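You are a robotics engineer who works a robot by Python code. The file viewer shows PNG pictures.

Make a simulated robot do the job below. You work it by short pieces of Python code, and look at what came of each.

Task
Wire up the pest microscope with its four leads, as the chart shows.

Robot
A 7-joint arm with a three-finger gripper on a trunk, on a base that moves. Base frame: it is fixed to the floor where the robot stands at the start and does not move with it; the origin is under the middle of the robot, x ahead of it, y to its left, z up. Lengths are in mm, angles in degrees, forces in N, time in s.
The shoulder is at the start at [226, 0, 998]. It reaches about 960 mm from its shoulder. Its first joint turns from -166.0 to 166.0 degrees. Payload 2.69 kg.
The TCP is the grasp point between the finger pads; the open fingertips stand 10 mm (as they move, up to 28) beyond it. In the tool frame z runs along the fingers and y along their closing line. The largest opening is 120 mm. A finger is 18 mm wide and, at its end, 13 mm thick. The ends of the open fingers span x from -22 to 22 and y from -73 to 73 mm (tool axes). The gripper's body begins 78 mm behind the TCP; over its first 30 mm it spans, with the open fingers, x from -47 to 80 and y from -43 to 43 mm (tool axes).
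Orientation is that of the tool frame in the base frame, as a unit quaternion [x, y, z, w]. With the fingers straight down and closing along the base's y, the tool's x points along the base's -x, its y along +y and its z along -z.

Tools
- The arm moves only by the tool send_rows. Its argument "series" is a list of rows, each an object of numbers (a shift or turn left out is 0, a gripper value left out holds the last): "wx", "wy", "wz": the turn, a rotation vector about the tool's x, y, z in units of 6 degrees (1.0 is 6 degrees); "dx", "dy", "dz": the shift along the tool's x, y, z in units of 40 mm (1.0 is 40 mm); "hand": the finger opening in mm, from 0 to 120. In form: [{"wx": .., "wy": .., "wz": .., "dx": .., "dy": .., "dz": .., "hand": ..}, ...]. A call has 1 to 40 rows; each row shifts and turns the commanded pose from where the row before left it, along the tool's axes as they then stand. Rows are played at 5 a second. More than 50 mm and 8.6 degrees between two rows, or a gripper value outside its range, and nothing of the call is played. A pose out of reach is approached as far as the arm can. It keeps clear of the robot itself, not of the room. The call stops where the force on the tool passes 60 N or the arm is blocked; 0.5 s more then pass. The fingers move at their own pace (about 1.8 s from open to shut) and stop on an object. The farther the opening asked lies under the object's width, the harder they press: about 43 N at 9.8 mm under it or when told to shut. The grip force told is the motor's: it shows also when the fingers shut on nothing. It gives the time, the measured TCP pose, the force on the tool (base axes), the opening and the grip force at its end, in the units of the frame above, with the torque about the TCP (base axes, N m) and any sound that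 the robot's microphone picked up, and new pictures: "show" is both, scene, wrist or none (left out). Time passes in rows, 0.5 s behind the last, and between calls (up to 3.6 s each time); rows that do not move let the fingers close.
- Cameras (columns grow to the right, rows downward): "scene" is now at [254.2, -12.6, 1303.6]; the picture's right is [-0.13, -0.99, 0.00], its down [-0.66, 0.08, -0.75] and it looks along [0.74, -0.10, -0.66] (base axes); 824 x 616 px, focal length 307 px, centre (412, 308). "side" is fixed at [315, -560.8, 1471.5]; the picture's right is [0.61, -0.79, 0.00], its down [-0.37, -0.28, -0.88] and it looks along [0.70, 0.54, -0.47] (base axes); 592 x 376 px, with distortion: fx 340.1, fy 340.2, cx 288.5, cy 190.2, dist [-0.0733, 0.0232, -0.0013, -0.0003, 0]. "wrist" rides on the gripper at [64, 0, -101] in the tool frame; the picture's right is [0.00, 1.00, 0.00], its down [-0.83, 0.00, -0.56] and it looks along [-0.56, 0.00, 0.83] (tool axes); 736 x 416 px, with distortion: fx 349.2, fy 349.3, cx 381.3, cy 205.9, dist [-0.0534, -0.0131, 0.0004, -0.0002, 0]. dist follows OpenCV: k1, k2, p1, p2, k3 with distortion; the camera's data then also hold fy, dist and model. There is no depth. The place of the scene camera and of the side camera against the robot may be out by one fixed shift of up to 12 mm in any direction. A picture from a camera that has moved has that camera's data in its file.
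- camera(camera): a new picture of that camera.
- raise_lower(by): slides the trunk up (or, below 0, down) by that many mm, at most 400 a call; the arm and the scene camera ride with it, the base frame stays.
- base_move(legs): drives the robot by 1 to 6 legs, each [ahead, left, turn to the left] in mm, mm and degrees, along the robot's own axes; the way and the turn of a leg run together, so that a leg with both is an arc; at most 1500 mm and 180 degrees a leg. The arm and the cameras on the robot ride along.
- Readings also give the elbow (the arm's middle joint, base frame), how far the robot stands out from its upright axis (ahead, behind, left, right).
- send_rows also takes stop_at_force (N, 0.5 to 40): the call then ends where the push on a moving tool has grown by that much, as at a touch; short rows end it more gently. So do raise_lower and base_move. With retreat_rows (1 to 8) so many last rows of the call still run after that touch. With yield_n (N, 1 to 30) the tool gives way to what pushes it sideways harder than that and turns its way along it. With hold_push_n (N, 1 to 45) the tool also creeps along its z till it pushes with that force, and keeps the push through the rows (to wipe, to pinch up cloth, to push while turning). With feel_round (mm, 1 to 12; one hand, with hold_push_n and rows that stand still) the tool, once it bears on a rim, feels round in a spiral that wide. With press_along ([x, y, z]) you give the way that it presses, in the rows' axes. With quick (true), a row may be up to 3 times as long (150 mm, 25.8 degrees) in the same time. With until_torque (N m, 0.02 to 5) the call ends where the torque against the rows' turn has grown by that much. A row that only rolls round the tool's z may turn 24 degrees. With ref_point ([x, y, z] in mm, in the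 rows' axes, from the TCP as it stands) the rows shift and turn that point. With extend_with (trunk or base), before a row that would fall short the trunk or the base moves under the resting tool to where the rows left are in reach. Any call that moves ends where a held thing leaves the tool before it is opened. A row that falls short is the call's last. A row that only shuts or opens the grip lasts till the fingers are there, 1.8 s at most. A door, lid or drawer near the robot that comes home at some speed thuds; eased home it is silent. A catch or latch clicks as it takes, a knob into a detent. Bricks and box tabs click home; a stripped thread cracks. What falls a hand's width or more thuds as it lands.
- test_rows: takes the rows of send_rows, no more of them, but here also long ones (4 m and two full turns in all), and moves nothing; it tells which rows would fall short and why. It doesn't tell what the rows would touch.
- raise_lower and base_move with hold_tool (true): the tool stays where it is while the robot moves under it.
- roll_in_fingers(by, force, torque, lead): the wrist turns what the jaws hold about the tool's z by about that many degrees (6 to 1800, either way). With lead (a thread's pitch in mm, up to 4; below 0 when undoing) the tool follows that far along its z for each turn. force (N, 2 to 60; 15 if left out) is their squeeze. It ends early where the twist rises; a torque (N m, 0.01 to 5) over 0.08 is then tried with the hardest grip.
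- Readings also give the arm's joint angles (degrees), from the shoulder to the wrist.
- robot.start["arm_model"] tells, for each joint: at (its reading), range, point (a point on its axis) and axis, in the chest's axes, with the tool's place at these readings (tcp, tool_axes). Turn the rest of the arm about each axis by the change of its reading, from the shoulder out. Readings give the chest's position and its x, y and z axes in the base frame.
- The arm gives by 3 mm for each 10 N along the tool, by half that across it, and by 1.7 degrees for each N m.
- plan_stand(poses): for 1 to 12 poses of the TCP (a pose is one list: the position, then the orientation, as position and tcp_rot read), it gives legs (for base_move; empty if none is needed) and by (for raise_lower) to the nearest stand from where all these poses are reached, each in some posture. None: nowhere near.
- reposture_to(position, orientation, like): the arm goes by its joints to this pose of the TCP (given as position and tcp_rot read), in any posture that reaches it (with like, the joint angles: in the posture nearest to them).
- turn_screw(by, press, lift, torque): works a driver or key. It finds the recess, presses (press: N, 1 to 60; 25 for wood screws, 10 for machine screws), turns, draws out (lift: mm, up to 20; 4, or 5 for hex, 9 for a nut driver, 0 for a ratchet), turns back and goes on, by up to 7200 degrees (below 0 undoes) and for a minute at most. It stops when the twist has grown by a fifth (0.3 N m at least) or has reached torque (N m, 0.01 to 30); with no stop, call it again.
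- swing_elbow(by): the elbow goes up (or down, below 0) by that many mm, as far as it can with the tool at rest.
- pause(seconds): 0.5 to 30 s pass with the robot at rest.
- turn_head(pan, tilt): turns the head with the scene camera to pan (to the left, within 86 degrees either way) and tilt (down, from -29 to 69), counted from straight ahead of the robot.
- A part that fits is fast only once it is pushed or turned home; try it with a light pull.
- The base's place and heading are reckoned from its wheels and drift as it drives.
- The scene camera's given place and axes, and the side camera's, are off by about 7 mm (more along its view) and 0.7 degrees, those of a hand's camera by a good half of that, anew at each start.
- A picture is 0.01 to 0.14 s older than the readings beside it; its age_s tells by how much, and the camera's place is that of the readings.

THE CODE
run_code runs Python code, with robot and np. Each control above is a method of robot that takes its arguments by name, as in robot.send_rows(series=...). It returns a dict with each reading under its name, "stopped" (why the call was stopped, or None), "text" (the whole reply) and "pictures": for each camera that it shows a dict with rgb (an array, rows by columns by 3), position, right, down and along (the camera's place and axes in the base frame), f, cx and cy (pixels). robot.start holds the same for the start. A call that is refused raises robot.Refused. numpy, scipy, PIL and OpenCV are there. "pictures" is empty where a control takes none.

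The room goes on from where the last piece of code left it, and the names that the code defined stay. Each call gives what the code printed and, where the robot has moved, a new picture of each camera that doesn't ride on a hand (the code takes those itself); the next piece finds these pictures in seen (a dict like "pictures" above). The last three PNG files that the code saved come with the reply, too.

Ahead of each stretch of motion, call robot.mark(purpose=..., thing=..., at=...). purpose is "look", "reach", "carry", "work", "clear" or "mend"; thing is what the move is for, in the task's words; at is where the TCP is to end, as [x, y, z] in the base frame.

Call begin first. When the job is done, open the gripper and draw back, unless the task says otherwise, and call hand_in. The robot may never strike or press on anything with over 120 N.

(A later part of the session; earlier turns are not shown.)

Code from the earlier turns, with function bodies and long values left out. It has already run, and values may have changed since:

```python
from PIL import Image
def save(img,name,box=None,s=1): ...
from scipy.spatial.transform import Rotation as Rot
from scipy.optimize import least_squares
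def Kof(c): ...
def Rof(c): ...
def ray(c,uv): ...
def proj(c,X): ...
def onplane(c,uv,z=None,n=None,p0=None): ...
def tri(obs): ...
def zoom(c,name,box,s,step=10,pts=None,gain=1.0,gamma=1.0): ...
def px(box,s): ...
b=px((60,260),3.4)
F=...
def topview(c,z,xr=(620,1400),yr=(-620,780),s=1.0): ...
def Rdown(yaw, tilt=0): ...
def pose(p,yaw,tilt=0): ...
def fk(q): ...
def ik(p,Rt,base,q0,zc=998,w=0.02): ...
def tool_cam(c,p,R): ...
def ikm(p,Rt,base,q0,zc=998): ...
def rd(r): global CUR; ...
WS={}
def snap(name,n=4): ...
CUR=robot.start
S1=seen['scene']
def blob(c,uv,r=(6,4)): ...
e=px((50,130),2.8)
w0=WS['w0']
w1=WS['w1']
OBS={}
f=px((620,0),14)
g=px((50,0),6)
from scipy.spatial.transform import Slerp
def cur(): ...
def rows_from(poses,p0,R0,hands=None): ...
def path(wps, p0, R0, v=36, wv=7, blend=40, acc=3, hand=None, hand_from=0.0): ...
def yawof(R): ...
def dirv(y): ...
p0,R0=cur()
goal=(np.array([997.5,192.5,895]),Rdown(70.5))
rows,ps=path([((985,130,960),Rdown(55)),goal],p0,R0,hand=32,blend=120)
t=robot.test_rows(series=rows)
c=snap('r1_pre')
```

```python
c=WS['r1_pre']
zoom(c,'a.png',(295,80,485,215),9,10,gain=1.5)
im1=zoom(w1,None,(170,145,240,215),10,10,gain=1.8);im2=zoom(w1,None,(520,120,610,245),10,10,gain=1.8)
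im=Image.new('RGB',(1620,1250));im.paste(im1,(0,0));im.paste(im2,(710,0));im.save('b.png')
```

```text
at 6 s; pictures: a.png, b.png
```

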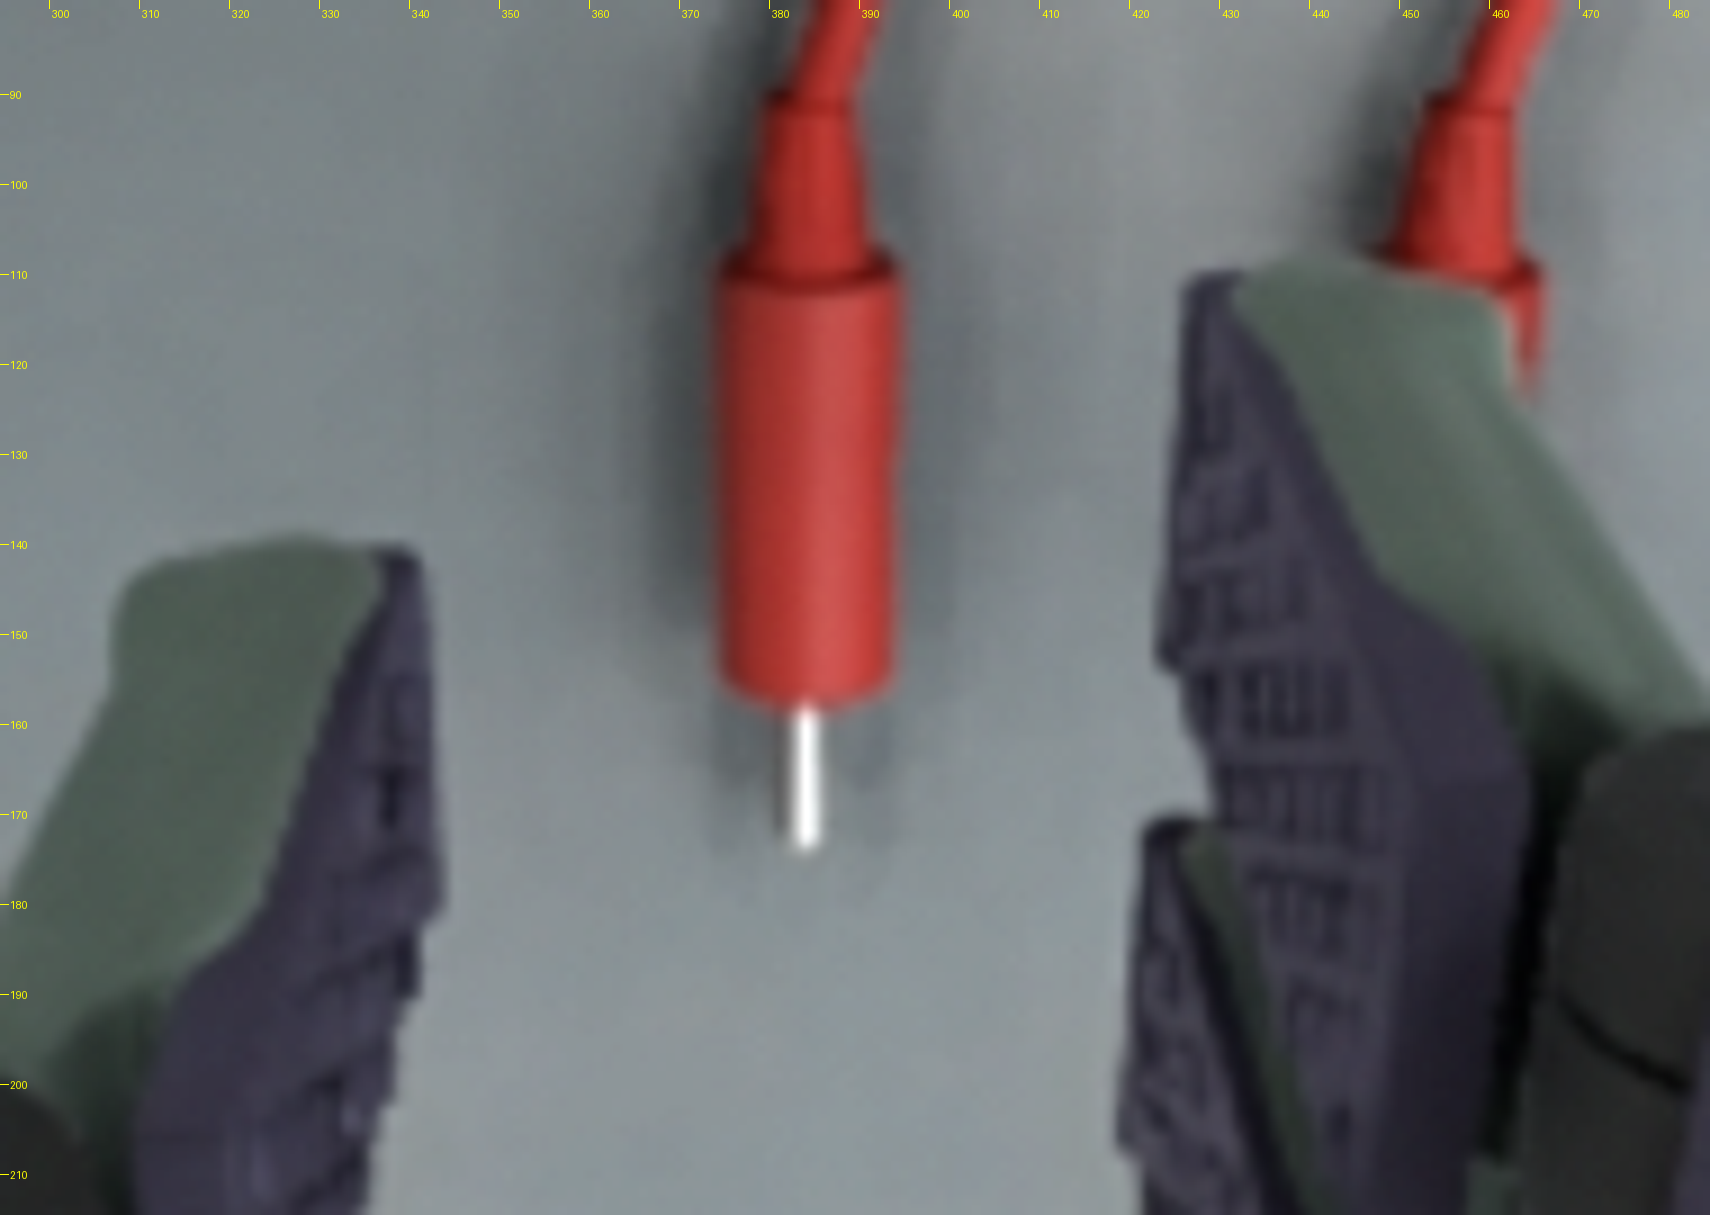

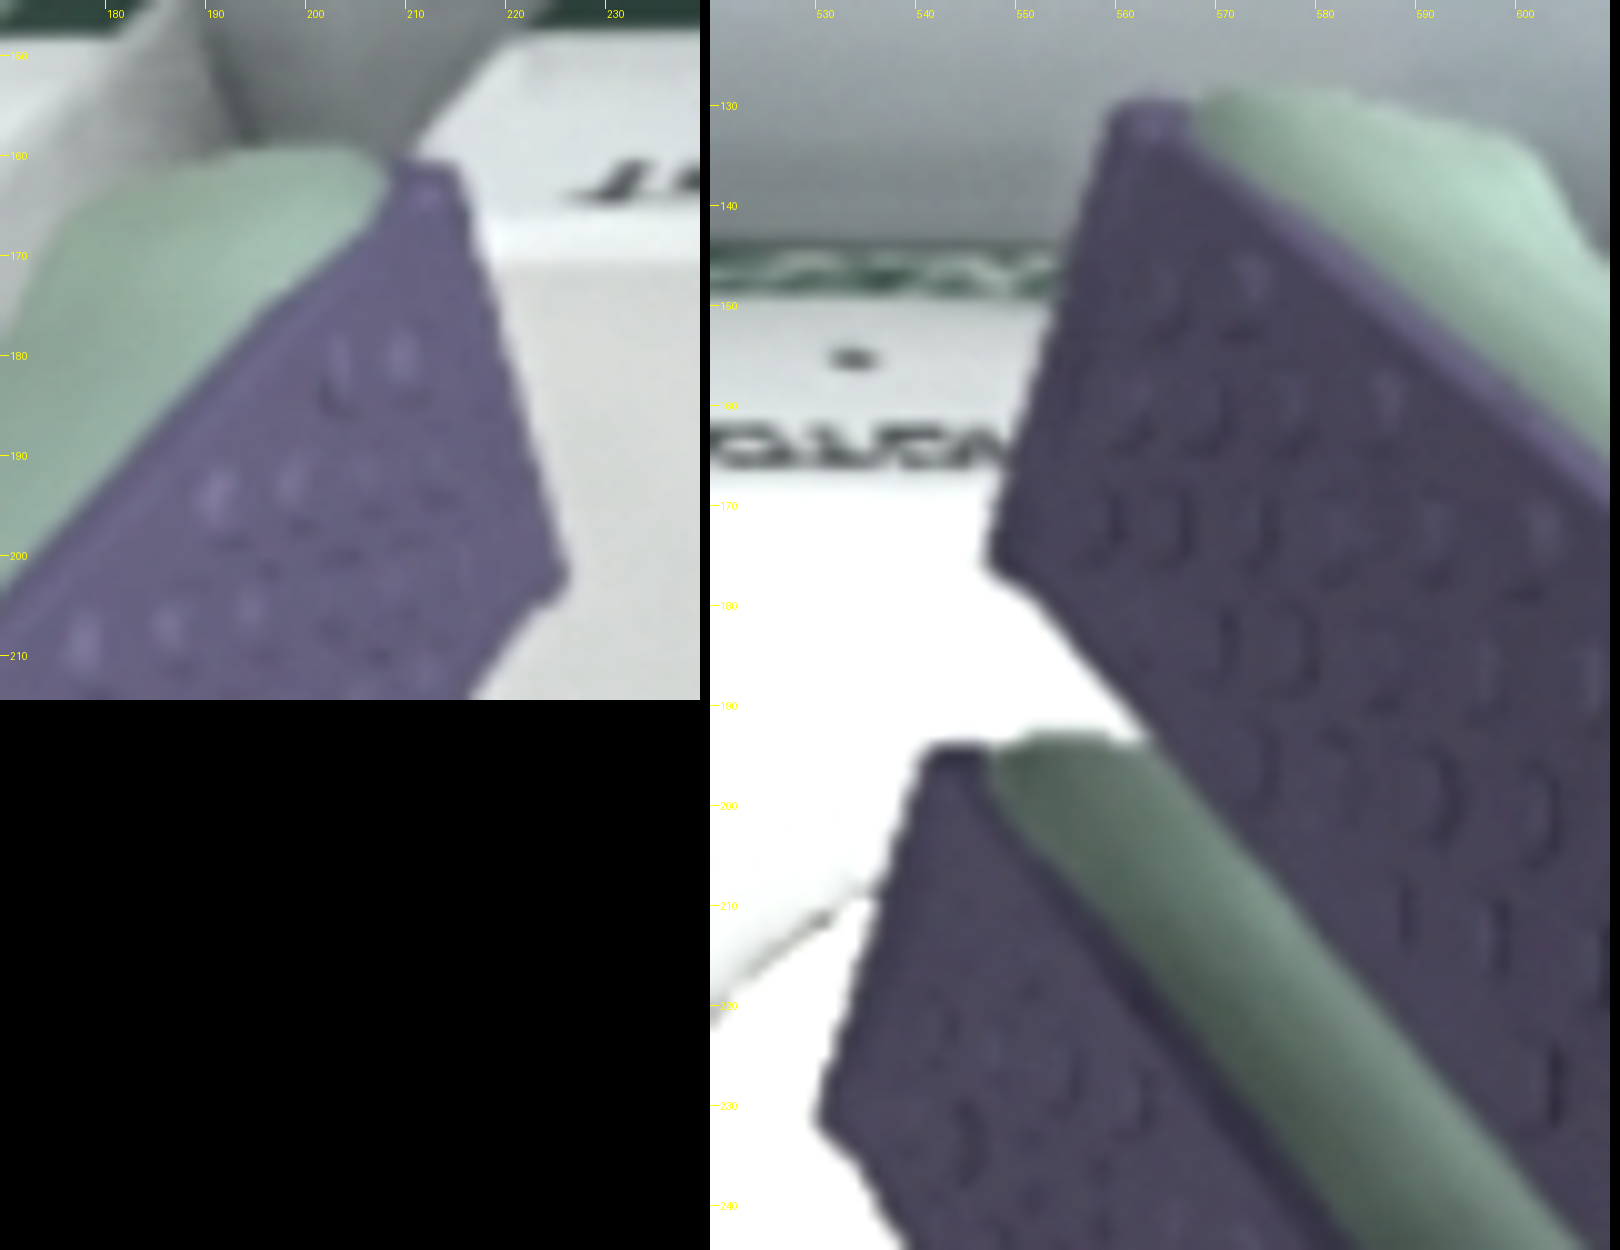

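```python
FX=[(9,-1),(-9,-1),(22,1),(4,1),(-4,1),(-22,1)]
FO={120.1:[(215.3,160.5),(226.5,203.0),(559.5,129.5),(546.8,177.0),(541,194),(529.8,233)],
    32.8:[(341.3,140.2),(344.0,181),(426.2,109.7),(422.8,154),(421.7,170.6),(418.5,207.5)]}
INTR={k:w1[k] for k in('f','fy','cx','cy','dist')}
RN=np.array([[0,1,0],[-np.cos(np.radians(34)),0,-np.sin(np.radians(34))],[-np.sin(np.radians(34)),0,np.cos(np.radians(34))]])
RG0=np.array([[0.005,1,-0.001],[-0.8312,0.0035,-0.556],[-0.5558,0.0036,0.8313]]);U,_,V=np.linalg.svd(RG0);RG0=U@V
def camT(x):
    R=RG0@Rot.from_rotvec(np.radians(x[3:6])).as_matrix().T
    return dict(INTR,position=np.array(x[:3]),right=R[0],down=R[1],along=R[2])
def fres(x):
    cm=camT(x);res=[]
    for g,z in((120.1,10),(32.8,x[6])):
        for (fx,s),uv in zip(FX,FO[g]):
            cen={9:0,-9:0,22:13,4:13,-4:-13,-22:-13}[fx]
            res+=list((proj(cm,[cen+(fx-cen)*x[8],s*(g/2+x[7]),z])-uv)/0.6)
    return np.array(res)
def f_(x): return np.r_[fres(x),(x[:3]-[65,0.5,-101])/3,x[3:6]/0.4,x[7]/1,(x[8]-1)/.05]
s=least_squares(f_,[65,0,-101,0,0,0,27,0,1]);print(s.x,np.round(fres(s.x)*.6,1))
c=WS['r1_pre'];h=px((295,80),9)
print('tip',*tri([(w1,f(940,705)),(c,h(806,848))]))
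print('rear',*tri([(w1,f(525,565)),(c,h(810,268))]))
print('base',*tri([(w1,OBS['m_base']['w1']),(c,blob(c,(152,164),(9,10)))]))
print('ring',blob(c,(92.5,55),(10,11)))
```

```text
[  64.25   -0.27 -101.34    0.38    0.18   -0.16   28.03   -0.05    1.02] [-0.3 -0.1  0.3  0.3  0.6 -0.3 -0.6 -0.3 -0.1  0.5 -0.5 -0.1  0.2  0.6 -0.2  0.1  0.2 -0.2  0.1 -0.1 -0.1  0.   0.2 -0.3]
tip [1008.93  231.65  805.49] [array([ 0.6, -1.3]), array([-2.3,  0.1])]
rear [995.95 193.43 805.09] [array([ 0.7, -1.4]), array([-2.7,  0.1])]
base [1121.27  173.47  829.85] [array([-0.5, -0.7]), array([-1.2,  1.5])]
ring [92.43 54.7 ]
at 6 s; pictures: none, as the robot has not moved
```

```python
XC=s.x.copy()
zoom(WS['r1_pre'],'a.png',(0,130,260,340),6,10,gain=1.3)
zoom(w1,'b.png',(600,130,736,220),10,10,gain=1.3)
```

```text
at 6 s; pictures: a.png, b.png
```

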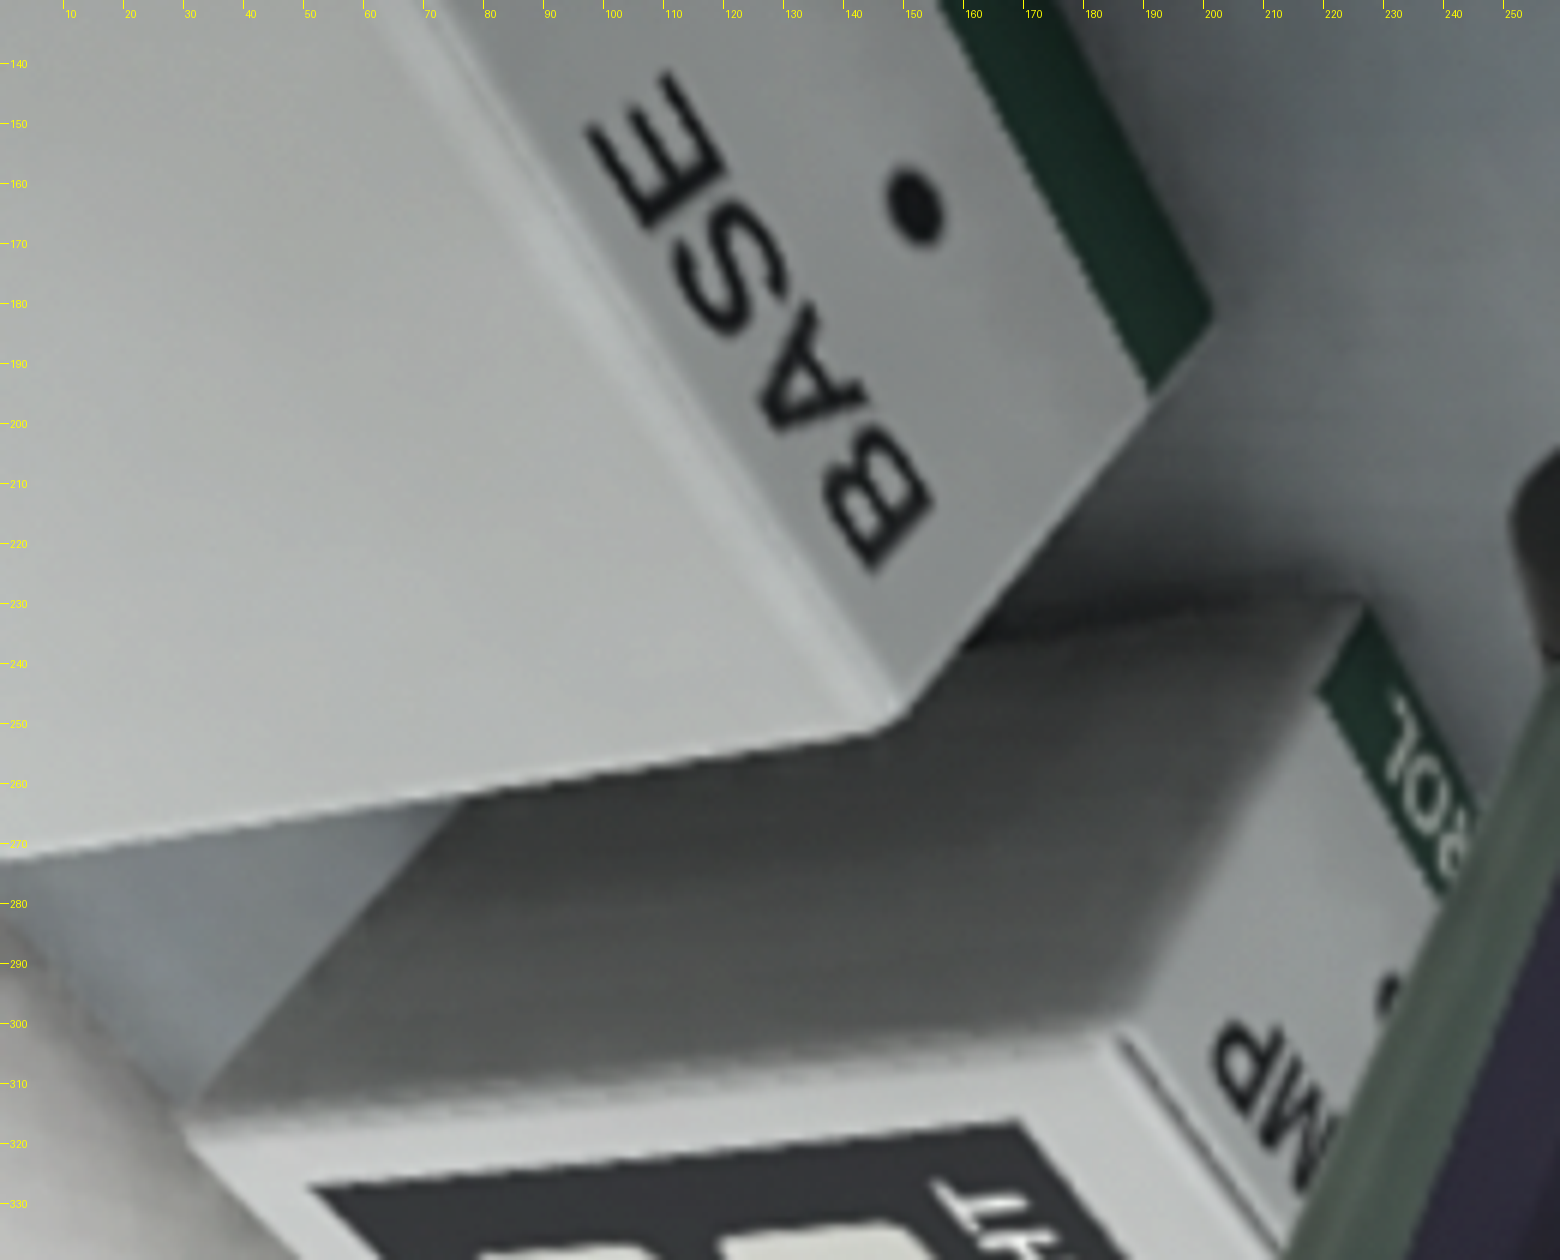

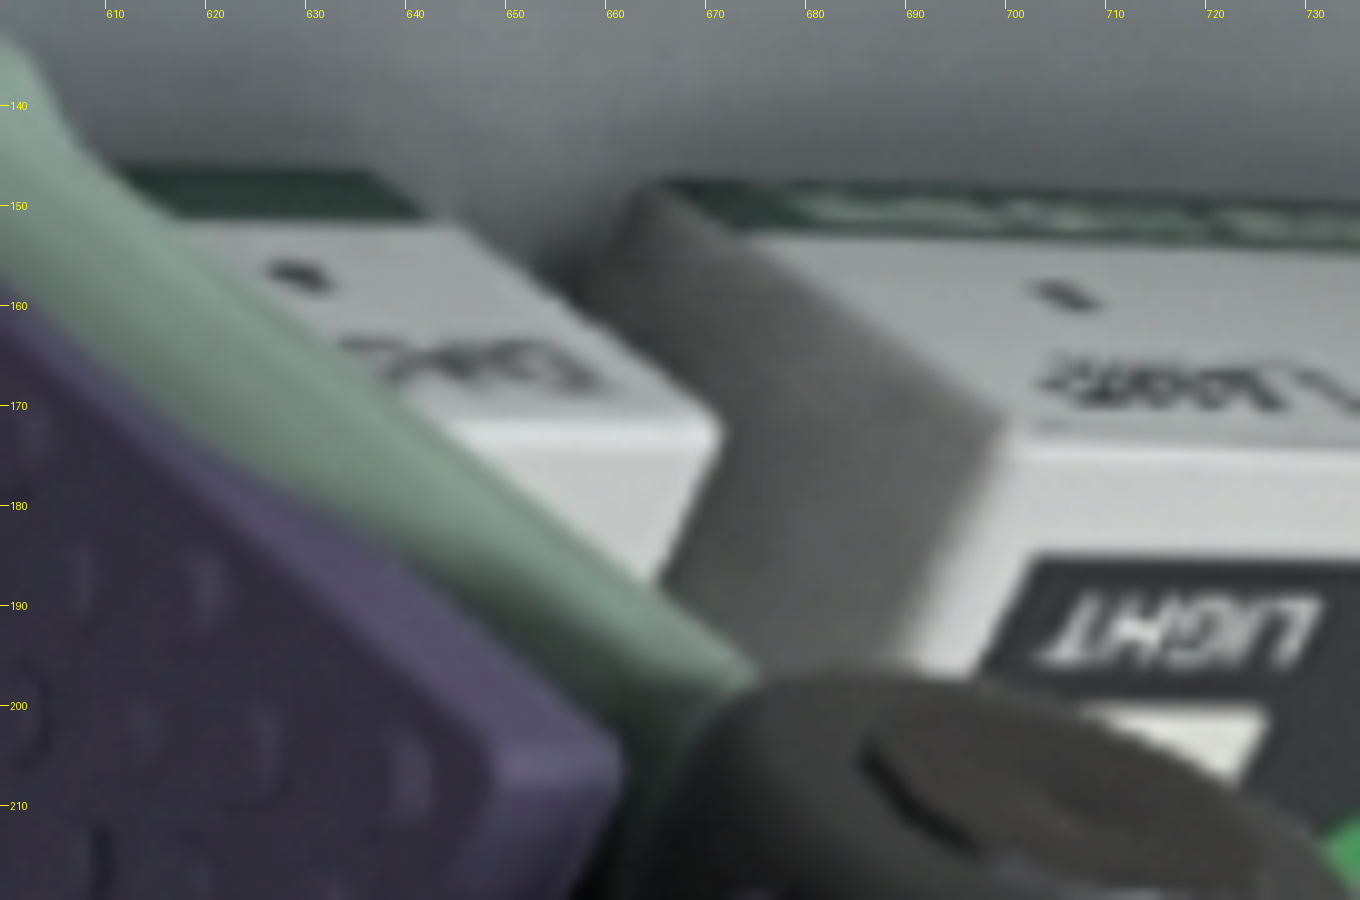

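```python
A_=px((0,130),6);B_=px((600,130),10)
OB={}
def add(k,v,uv,sg=0.5): OB.setdefault(k,{})[v]=(np.array(uv,float),sg)
for k in OBS: add(k,'w1',OBS[k]['w1'],0.4)
add('m_base','r1_pre',blob(WS['r1_pre'],(152,164),(9,10)),0.3)
add('m_gb','r1_pre',A_(1216,312),.7);add('m_gb','w1',B_(368,168),.7)
add('m_gt','r1_pre',A_(1152,400),.7);add('m_gt','w1',B_(440,224),.9)
add('h_gb','r1_pre',A_(1368,600),.7);add('h_gb','w1',B_(655,177),.9)
add('h_gt','r1_pre',A_(1316,690),.7);add('h_gt','w1',B_(735,229),.9)
add('h_pan','r1_pre',A_(1021,1119),.5);add('h_pan','w1',B_(1033,552),.5)
add('r1tip','r1_pre',h(806,845),.7);add('r1tip','w1',f(935,703),.7)
add('r1rear','r1_pre',h(810,268),.7);add('r1rear','w1',f(525,565),.7)
def toolpose(c,src):
    if src=='tcp': return c['tcp'],Rot.from_quat(c['q'])
    Rc=Rof(c);R=Rot.from_matrix(Rc.T@RG0);return c['position']-R.apply(CG),R
CG=np.array([65.3,0.0,-101.])
def camW(p,R,x):
    t=camT(x);return dict(INTR,position=p+R.apply(t['position']),right=R.apply(t['right']),down=R.apply(t['down']),along=R.apply(t['along']))
def BA(src='cam',sp=0.5,sr=0.08,keys=None,extra=None,verbose=True):
    ks=[k for k in OB if len(OB[k])>1 and (keys is None or k in keys)];vs=sorted({v for k in ks for v in OB[k]})
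    tp_={v:toolpose(WS[v],src) for v in vs}
    X0_=[tri([(camW(*tp_[v],XC),uv) for v,(uv,_) in OB[k].items()])[0] for k in ks]
    def unpack(z):
        x=z[:9];dv=z[9:9+6*len(vs)].reshape(-1,6);X=z[9+6*len(vs):].reshape(-1,3)
        cams={v:camW(tp_[v][0]+d[:3],Rot.from_rotvec(np.radians(d[3:]))*tp_[v][1],x) for v,d in zip(vs,dv)}
        return x,dv,dict(zip(ks,X)),cams
    def fun(z):
        x,dv,X,cams=unpack(z);res=[f_(x),(dv[:,:3]/sp).ravel(),(dv[:,3:]/sr).ravel()]
        for v in vs:
            kk=[k for k in ks if v in OB[k]];uv=np.atleast_2d(proj(cams[v],[X[k] for k in kk]))
            res.append(((uv-np.array([OB[k][v][0] for k in kk]))/np.array([OB[k][v][1] for k in kk])[:,None]).ravel())
        if extra: res.append(extra(X))
        return np.concatenate(res)
    s=least_squares(fun,np.r_[XC,np.zeros(6*len(vs)),np.ravel(X0_)]);x,dv,X,cams=unpack(s.x)
    if verbose:
        cov=np.linalg.pinv(s.jac.T@s.jac);sd=np.sqrt(np.diag(cov))
        print(src,'cost',round(2*s.cost,1),'cam',x,'sd',sd[:6])
        for v,d in zip(vs,dv): print('  ',v,d)
        for i,k in enumerate(ks): print('  ',k,X[k],'sd',sd[9+6*len(vs)+3*i:][:3],'maxres',round(max(np.abs(proj(cams[v],X[k])-OB[k][v][0]).max() for v in OB[k]),1))
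    return x,X,cams
for src in('cam','tcp'): x,X,cams=BA(src,0.7,0.1)
for v in WS: 
    p,R=toolpose(WS[v],'cam');print(v,p,WS[v]['tcp'],np.degrees((R*Rot.from_quat(WS[v]['q']).inv()).as_rotvec()))
```

```text
cam cost 11.5 cam [  64.12   -1.33 -101.37    0.01    0.24   -0.33   28.1    -0.05    1.02] sd [0.44 0.42 0.42 0.14 0.21 0.11]
   r1_pre [-0.05 -0.19 -0.23 -0.01  0.01 -0.01]
   w1 [ 0.05  0.19  0.23  0.04 -0.02  0.  ]
   m_base [1119.12  173.    832.05] sd [1.34 1.02 1.59] maxres 0.0
   m_gb [1123.54  202.5   799.17] sd [2.03 1.56 2.66] maxres 0.1
   m_gt [1125.96  204.48  812.73] sd [2.3  1.62 2.83] maxres 0.5
   h_gb [1129.03  242.08  799.18] sd [2.83 2.48 3.65] maxres 0.3
   h_gt [1129.59  242.59  814.83] sd [2.79 2.43 3.37] maxres 0.2
   h_pan [1147.36  250.53  864.66] sd [1.95 1.76 1.85] maxres 0.1
   r1tip [1008.53  232.66  803.37] sd [1.16 2.59 4.04] maxres 0.1
   r1rear [995.66 194.14 803.54] sd [0.9  1.47 2.89] maxres 0.1
tcp cost 11.1 cam [  64.18   -1.23 -101.33    0.04    0.21   -0.31   28.07   -0.06    1.02] sd [0.45 0.42 0.42 0.14 0.21 0.11]
   r1_pre [-0.08 -0.16 -0.21 -0.01  0.01 -0.  ]
   w1 [ 0.08  0.16  0.21  0.04 -0.02 -0.  ]
   m_base [1119.07  171.33  832.71] sd [1.34 1.01 1.59] maxres 0.1
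   m_gb [1123.51  200.71  800.03] sd [2.02 1.55 2.64] maxres 0.1
   m_gt [1125.9   202.67  813.57] sd [2.29 1.61 2.82] maxres 0.5
   h_gb [1128.94  240.06  800.21] sd [2.82 2.46 3.62] maxres 0.2
   h_gt [1129.46  240.55  815.81] sd [2.78 2.41 3.34] maxres 0.3
   h_pan [1147.12  248.42  865.45] sd [1.94 1.75 1.83] maxres 0.1
   r1tip [1008.98  231.07  803.85] sd [1.17 2.6  4.06] maxres 0.1
   r1rear [996.09 192.66 804.02] sd [0.9  1.47 2.9 ] maxres 0.1
w0 [ 570.36   53.36 1088.87] [ 571.7   52.5 1089.2] [-0.04  0.02 -0.06]
w1 [ 975.06  -99.66 1089.34] [ 975.6 -100.4 1089.1] [-0.02 -0.03 -0.02]
r1_pre [997.61 195.71 894.07] [998.  194.3 894. ] [-0.01  0.05  0.08]
at 6 s; pictures: none, as the robot has not moved
```

```python
XC,X,cams=BA('cam',0.5,0.08,verbose=False)
def cw(name): return dict(camW(*toolpose(WS[name],'cam'),XC),rgb=WS[name]['rgb'])
c=cw('r1_pre')
for z in(804,805.5,807):
    rear=onplane(c,h(810,265),z);front=onplane(c,h(807,680),z);tip=onplane(c,h(805,843),z)
    L=onplane(c,h(718,450),z);R_=onplane(c,h(897,450),z)
    d=tip-rear;print(z,rear,front,tip,'len',np.linalg.norm(front-rear),'pin',np.linalg.norm(tip-front),'dia',np.linalg.norm(L-R_),'yaw',np.degrees(np.arctan2(d[1],d[0])))
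def circ(cen,yaw,r,n=16):
    u=dirv(yaw+90);return [cen+r*(np.cos(t)*u+np.sin(t)*np.array([0,0,1])) for t in np.linspace(0,2*np.pi,n,endpoint=False)]
rear=onplane(c,h(810,265),805.5);front=onplane(c,h(807,680),805.5)
zoom(c,'a.png',(360,80,410,185),11,5,proj(c,circ(rear,70.5,5.5)+circ(front,70.5,5.5)),gain=1.5)
```

```text
804 [995.58 194.13 804.  ] [1004.56  220.88  804.  ] [1008.52  232.51  804.  ] len 28.217460046586638 pin 12.294116616524745 dia 11.452069411163531 yaw 71.37344775283121
805.5 [995.45 193.66 805.5 ] [1004.35  220.2   805.5 ] [1008.29  231.75  805.5 ] len 27.996366801543196 pin 12.197788097473005 dia 11.36233861383457 yaw 71.37344775283132
807 [995.31 193.19 807.  ] [1004.15  219.53  807.  ] [1008.05  230.98  807.  ] len 27.775273556499723 pin 12.101459578421222 dia 11.272607816505708 yaw 71.37344775283137
at 6 s; pictures: a.png
```

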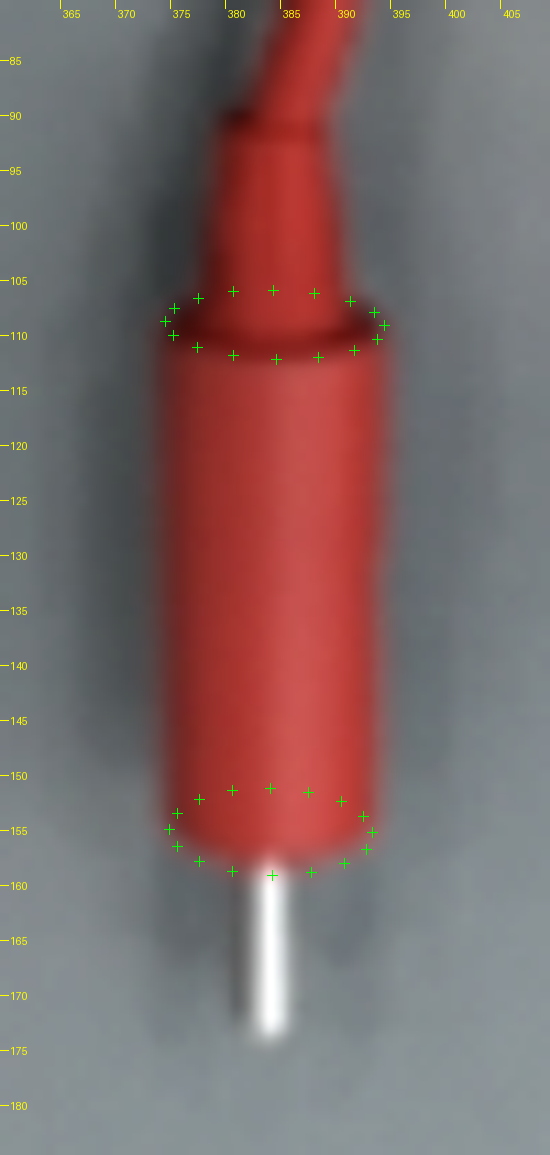

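```python
def here():
    pc=robot.camera(camera='wrist')['pictures']['wrist'];return toolpose(pc,'cam')
def line(p0,R0,p1,R1,steps):
    s=np.cumsum(steps)/np.sum(steps);sl=Slerp([0,1],Rot.concatenate([R0,R1]))
    return [(p0+(p1-p0)*t,sl(min(t,1))) for t in s]
yaw=71.3;front=np.array([1004.3,220.1,805.5])
g=front-23*dirv(yaw);g[2]=833
p0,R0=here();print(p0,g)
ps=line(p0,R0,g,Rdown(yaw),[5]*11+[3,2]);ps+=[(g-[0,0,k],Rdown(yaw)) for k in range(1,8)]
rows=rows_from(ps,p0,R0)+[dict(dz=-1.0/40)]
robot.mark(purpose='reach',thing='red lead, first plug',at=[g[0],g[1],829])
r=rd(robot.send_rows(series=rows,stop_at_force=3,retreat_rows=1))
c=snap('r1_down');print(toolpose(c,'cam')[0]);zoom(c,'a.png',(280,70,490,260),6,10,gain=1.5)
```

```text
[997.61 195.71 894.07] [996.93 198.31 833.  ]
{'stopped': None, 'clock': 11.3, 'position': [997.0, 194.8, 829.1], 'tcp_rot': [-0.579, 0.815, 0.0, 0.001], 'force': [-0.1, -0.1, 0.3], 'moment': [0.01, 0.01, -0.01], 'grip_width': 32.8, 'gripper_force': 0.0, 'joint angles': [7.1, 95.6, -84.2, 107.9, -82.9, 93.7, -157.8], 'elbow': [978.1, -167.9, 1037.6], 'robot x, y, heading': [401.6, -72.3, -8.3], 'trunk travel left (down, up)': [-575.0, 38.0]}
   > a touch in row 20; it went on from row 21
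r1_down cam in tool [  64.04    0.27 -100.9 ] [-0.5555, 0.0039, 0.8315] [0.0049, 1.0, -0.0015]
[997.11 196.05 828.98]
at 11 s; pictures: scene, side, a.png
```

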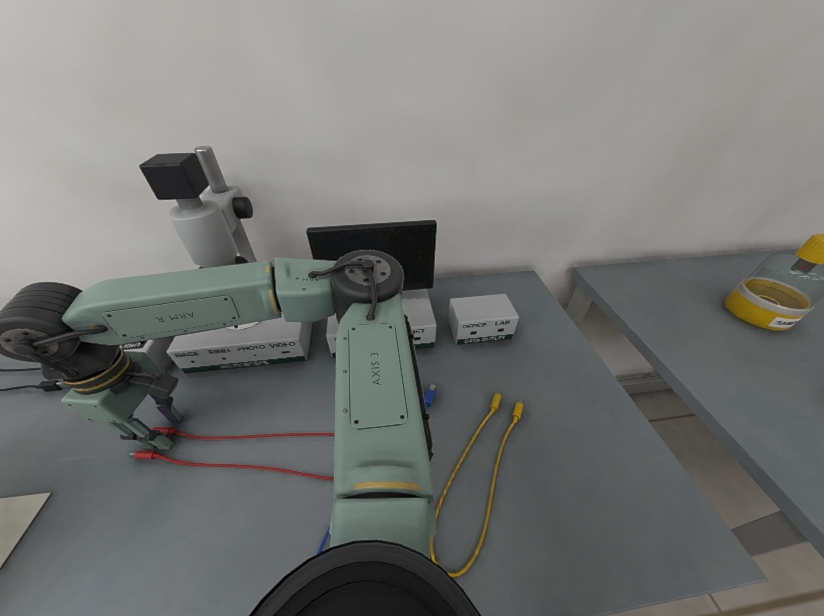

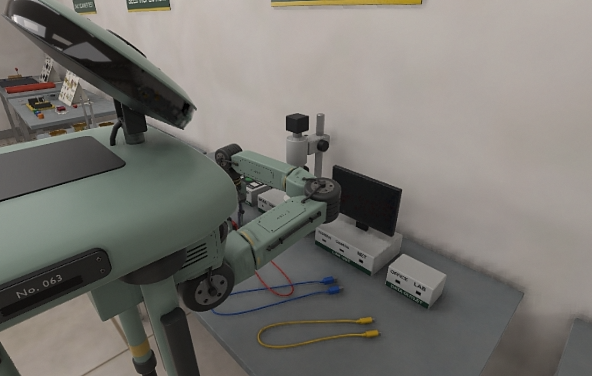

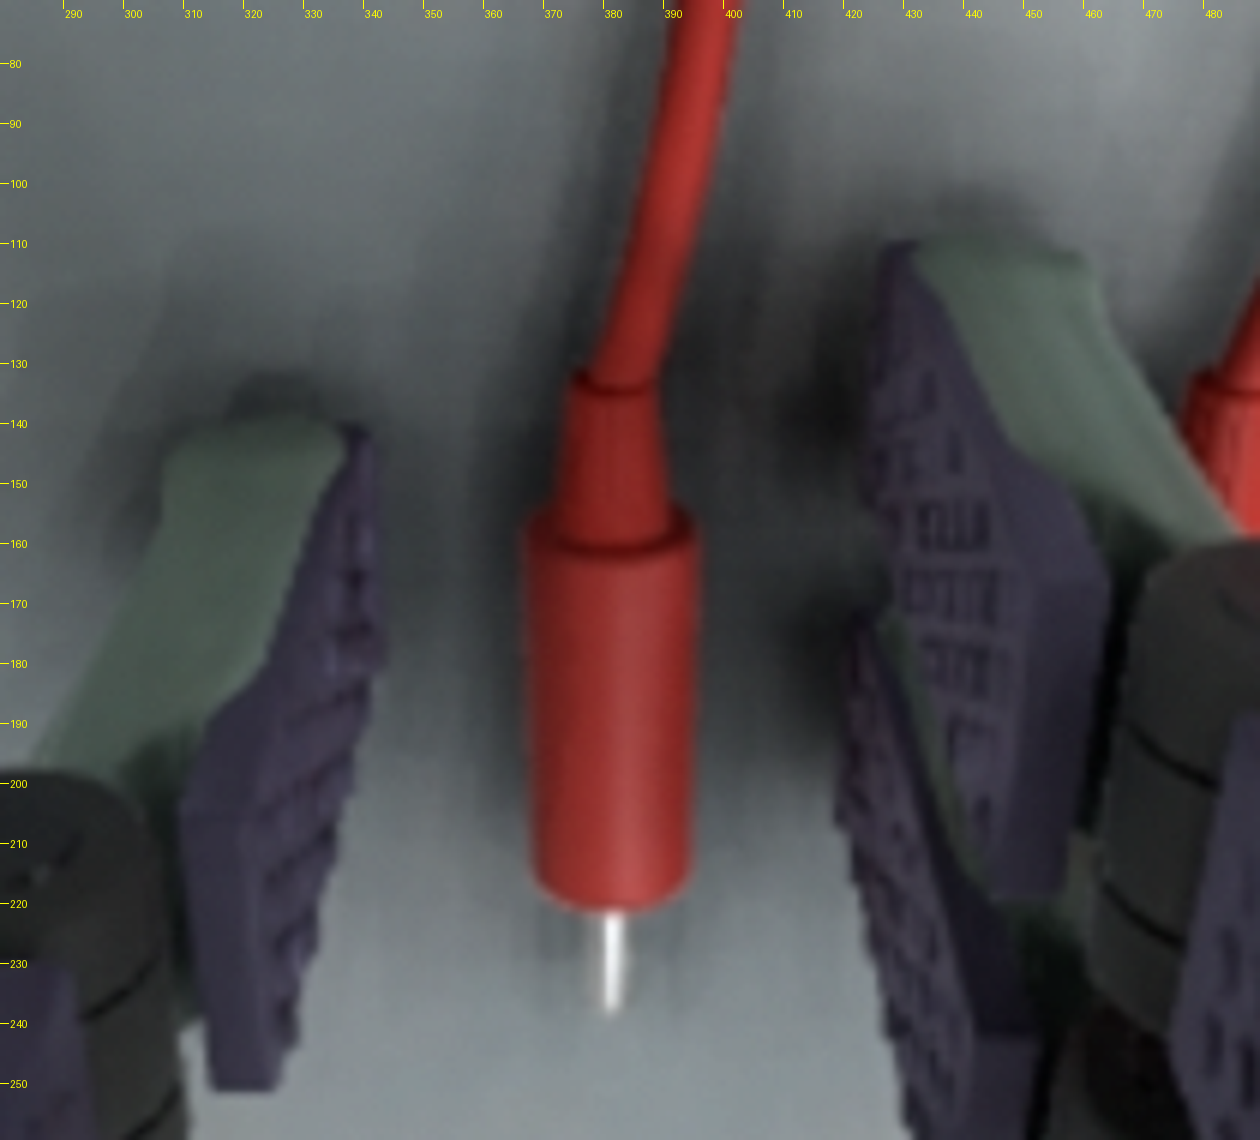

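```python
k=px((280,70),6);ct=camT(XC)
def intool(uv,z): return onplane(ct,uv,z)
for z in (23.5,):
    print('rear',intool(k(612,528),z),'front',intool(k(612,872),z),'tip',intool(k(611,1008),z),'dia',intool(k(697,600),z)-intool(k(526,600),z))
def circT(x,y,z,r,n=16): return [[x,y+r*np.cos(t),z+r*np.sin(t)] for t in np.linspace(0,2*np.pi,n,endpoint=False)]
rr=intool(k(612,528),23.5);ff=intool(k(612,872),23.5)
zoom(WS['r1_down'],'a.png',(350,120,415,250),10,5,proj(ct,circT(*rr,5.5)+circT(*ff,5.5)),gain=1.5)
print(here()[0])
```

```text
rear [ 4.21 -0.51 23.5 ] front [-23.3  -0.2  23.5] tip [-35.92  -0.14  23.5 ] dia [ 0.12 11.44  0.  ]
[997.11 196.05 828.98]
at 11 s; pictures: a.png
```

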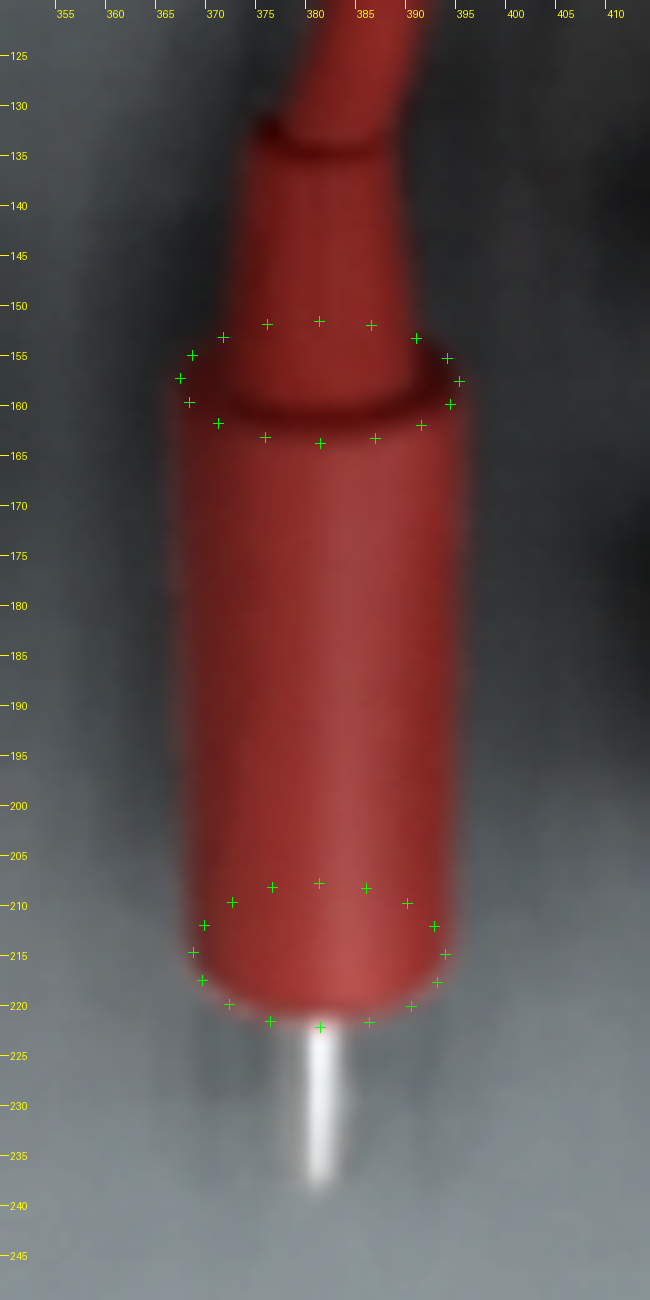

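```python
r=rd(robot.send_rows(series=[dict(dx=-0.5/40,hand=18),dict(hand=3),dict(),dict()]))
c=snap('r1_grip');print(toolpose(c,'cam')[0]);zoom(c,'a.png',(320,90,450,260),7,10,gain=1.7)
```

```text
{'stopped': None, 'clock': 13.3, 'position': [997.0, 194.9, 829.1], 'tcp_rot': [-0.579, 0.815, 0.0, 0.001], 'force': [0.5, 0.1, -0.2], 'moment': [-0.02, -0.01, 0.0], 'grip_width': 11.7, 'gripper_force': 34.3, 'joint angles': [7.1, 95.6, -84.2, 107.8, -82.9, 93.7, -157.8], 'elbow': [978.1, -167.9, 1037.6], 'robot x, y, heading': [401.6, -72.3, -8.3], 'trunk travel left (down, up)': [-575.0, 38.0]}
   > mean force: [-0.07, 0.32, -0.15]
r1_grip cam in tool [  64.14    0.24 -100.91] [-0.5554, 0.0039, 0.8316] [0.0049, 1.0, -0.0014]
[997.11 196.03 828.97]
at 13 s; pictures: scene, side, a.png
```

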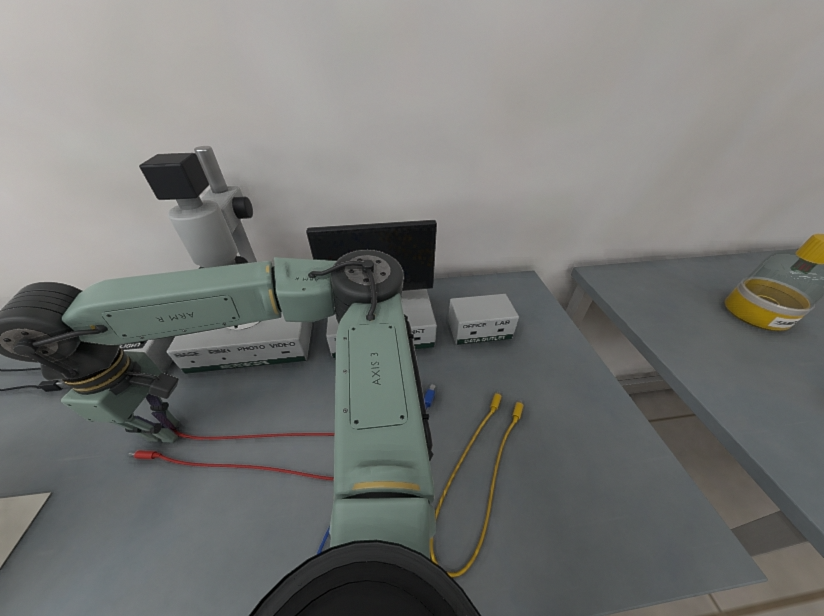

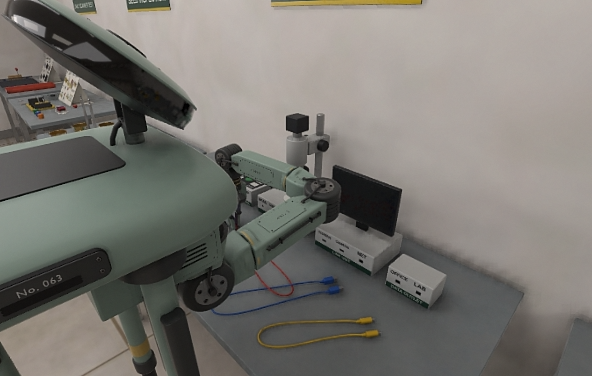

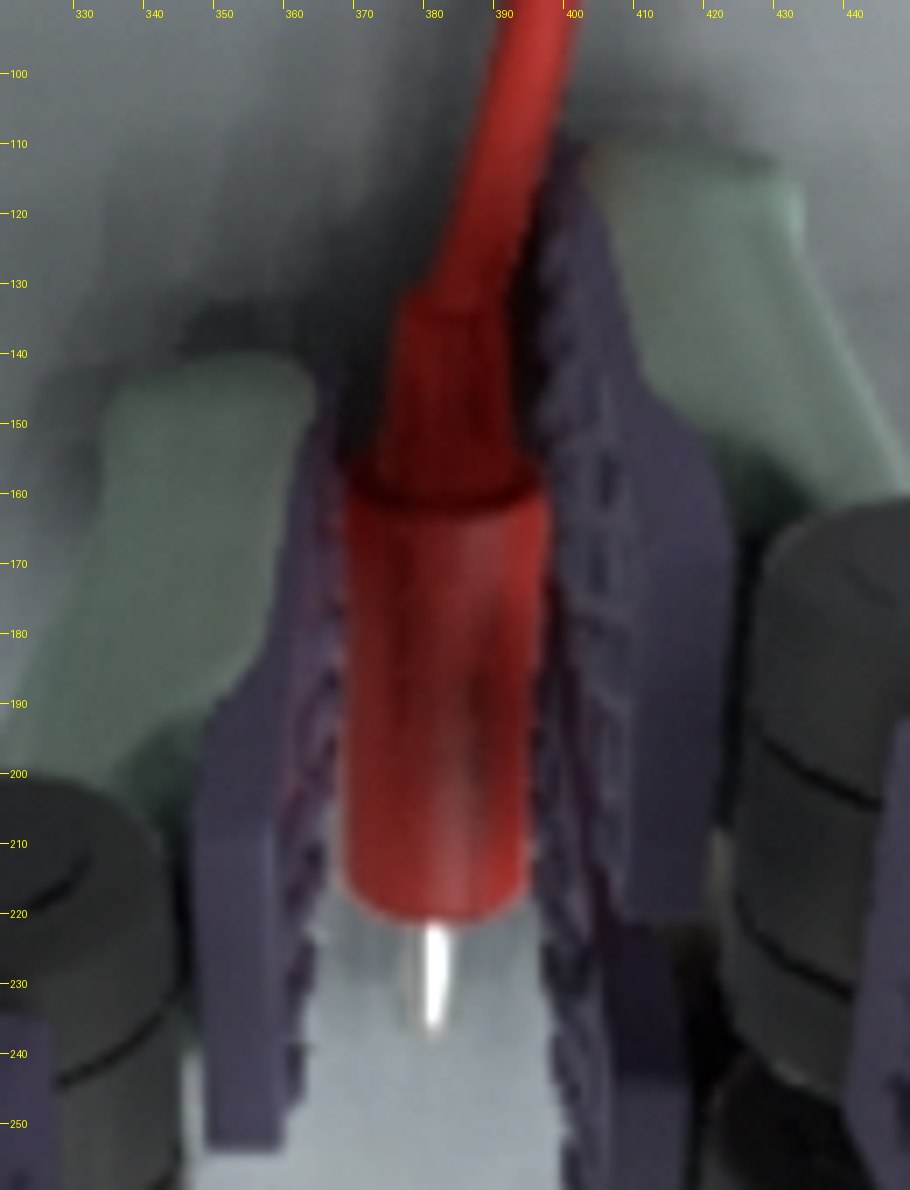

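```python
kk=px((320,90),7)
add('r1tip','r1_down',k(609,1008),.7);add('r1rear','r1_down',k(612,528),.7)
OBS['o_office']={'w1':blob(w1,e(268,70),(9,3))};OBS['o_lab']={'w1':blob(w1,e(135,72),(9,3))}
add('o_office','w1',OBS['o_office']['w1'],.4);add('o_lab','w1',OBS['o_lab']['w1'],.4)
add('m_ring','r1_pre',blob(WS['r1_pre'],(92.5,55),(10,11)),.3)
save(WS['r1_down']['rgb'],'a.png',None,2)
ex=lambda X:np.array([(X['r1tip'][2]-805.7)/.4,(X['r1rear'][2]-805.7)/.4,(X['m_gb'][2]-800)/.5,(X['h_gb'][2]-800)/.5])
XC,X,cams=BA('cam',0.4,0.06,extra=ex)
SK={k_:onplane(cw('w1'),OBS[k_]['w1'],832.3) for k_ in OBS}
SK['m_ring']=onplane(cw('r1_pre'),OB['m_ring']['r1_pre'][0],832.3)
for k_,v in SK.items(): print(k_,v)
A=np.array(list(SK.values()));pf=np.polyfit(A[:,1],A[:,0],1);print('face yaw',-np.degrees(np.arctan(pf[0])),A[:,0]-np.polyval(pf,A[:,1]))
```

```text
cam cost 21.2 cam [  64.17   -1.24 -101.46    0.02    0.25   -0.28   28.14   -0.02    1.02] sd [0.36 0.3  0.34 0.09 0.15 0.1 ]
   r1_down [-0.39  0.52  0.21  0.01  0.    0.  ]
   r1_pre [ 0.23 -0.65 -0.24 -0.02 -0.01 -0.01]
   w1 [ 0.15  0.14  0.15  0.03 -0.02 -0.01]
   m_base [1119.1   172.29  832.51] sd [0.92 0.59 1.09] maxres 0.0
   m_gb [1123.35  201.58  799.98] sd [0.77 0.71 0.49] maxres 0.2
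   m_gt [1125.96  203.69  813.23] sd [2.   1.27 2.49] maxres 0.5
   h_gb [1128.83  241.03  799.99] sd [0.86 0.84 0.49] maxres 0.3
   h_gt [1129.61  241.72  815.3 ] sd [2.49 2.08 3.02] maxres 0.2
   h_pan [1147.43  249.73  864.97] sd [1.6  1.33 1.43] maxres 0.1
   r1tip [1008.7   230.64  805.66] sd [0.42 0.56 0.4 ] maxres 0.5
   r1rear [995.78 192.62 805.63] sd [0.38 0.44 0.39] maxres 0.6
l_net [1056.33 -263.37  832.3 ]
l_camera [1066.42 -193.54  832.3 ]
l_screen [1076.32 -123.88  832.3 ]
m_video [1094.01   -0.39  832.3 ]
m_photo [1102.36   57.55  832.3 ]
m_base [1118.74  171.95  832.3 ]
hc_lamp [1133.14  274.08  832.3 ]
o_office [1039.21 -383.15  832.3 ]
o_lab [1030.7  -443.19  832.3 ]
m_ring [1111.23  116.12  832.3 ]
face yaw -8.151608486473329 [-0.08  0.01 -0.06 -0.07 -0.01 -0.02 -0.25 -0.04  0.05  0.47]
at 13 s; pictures: a.png
```

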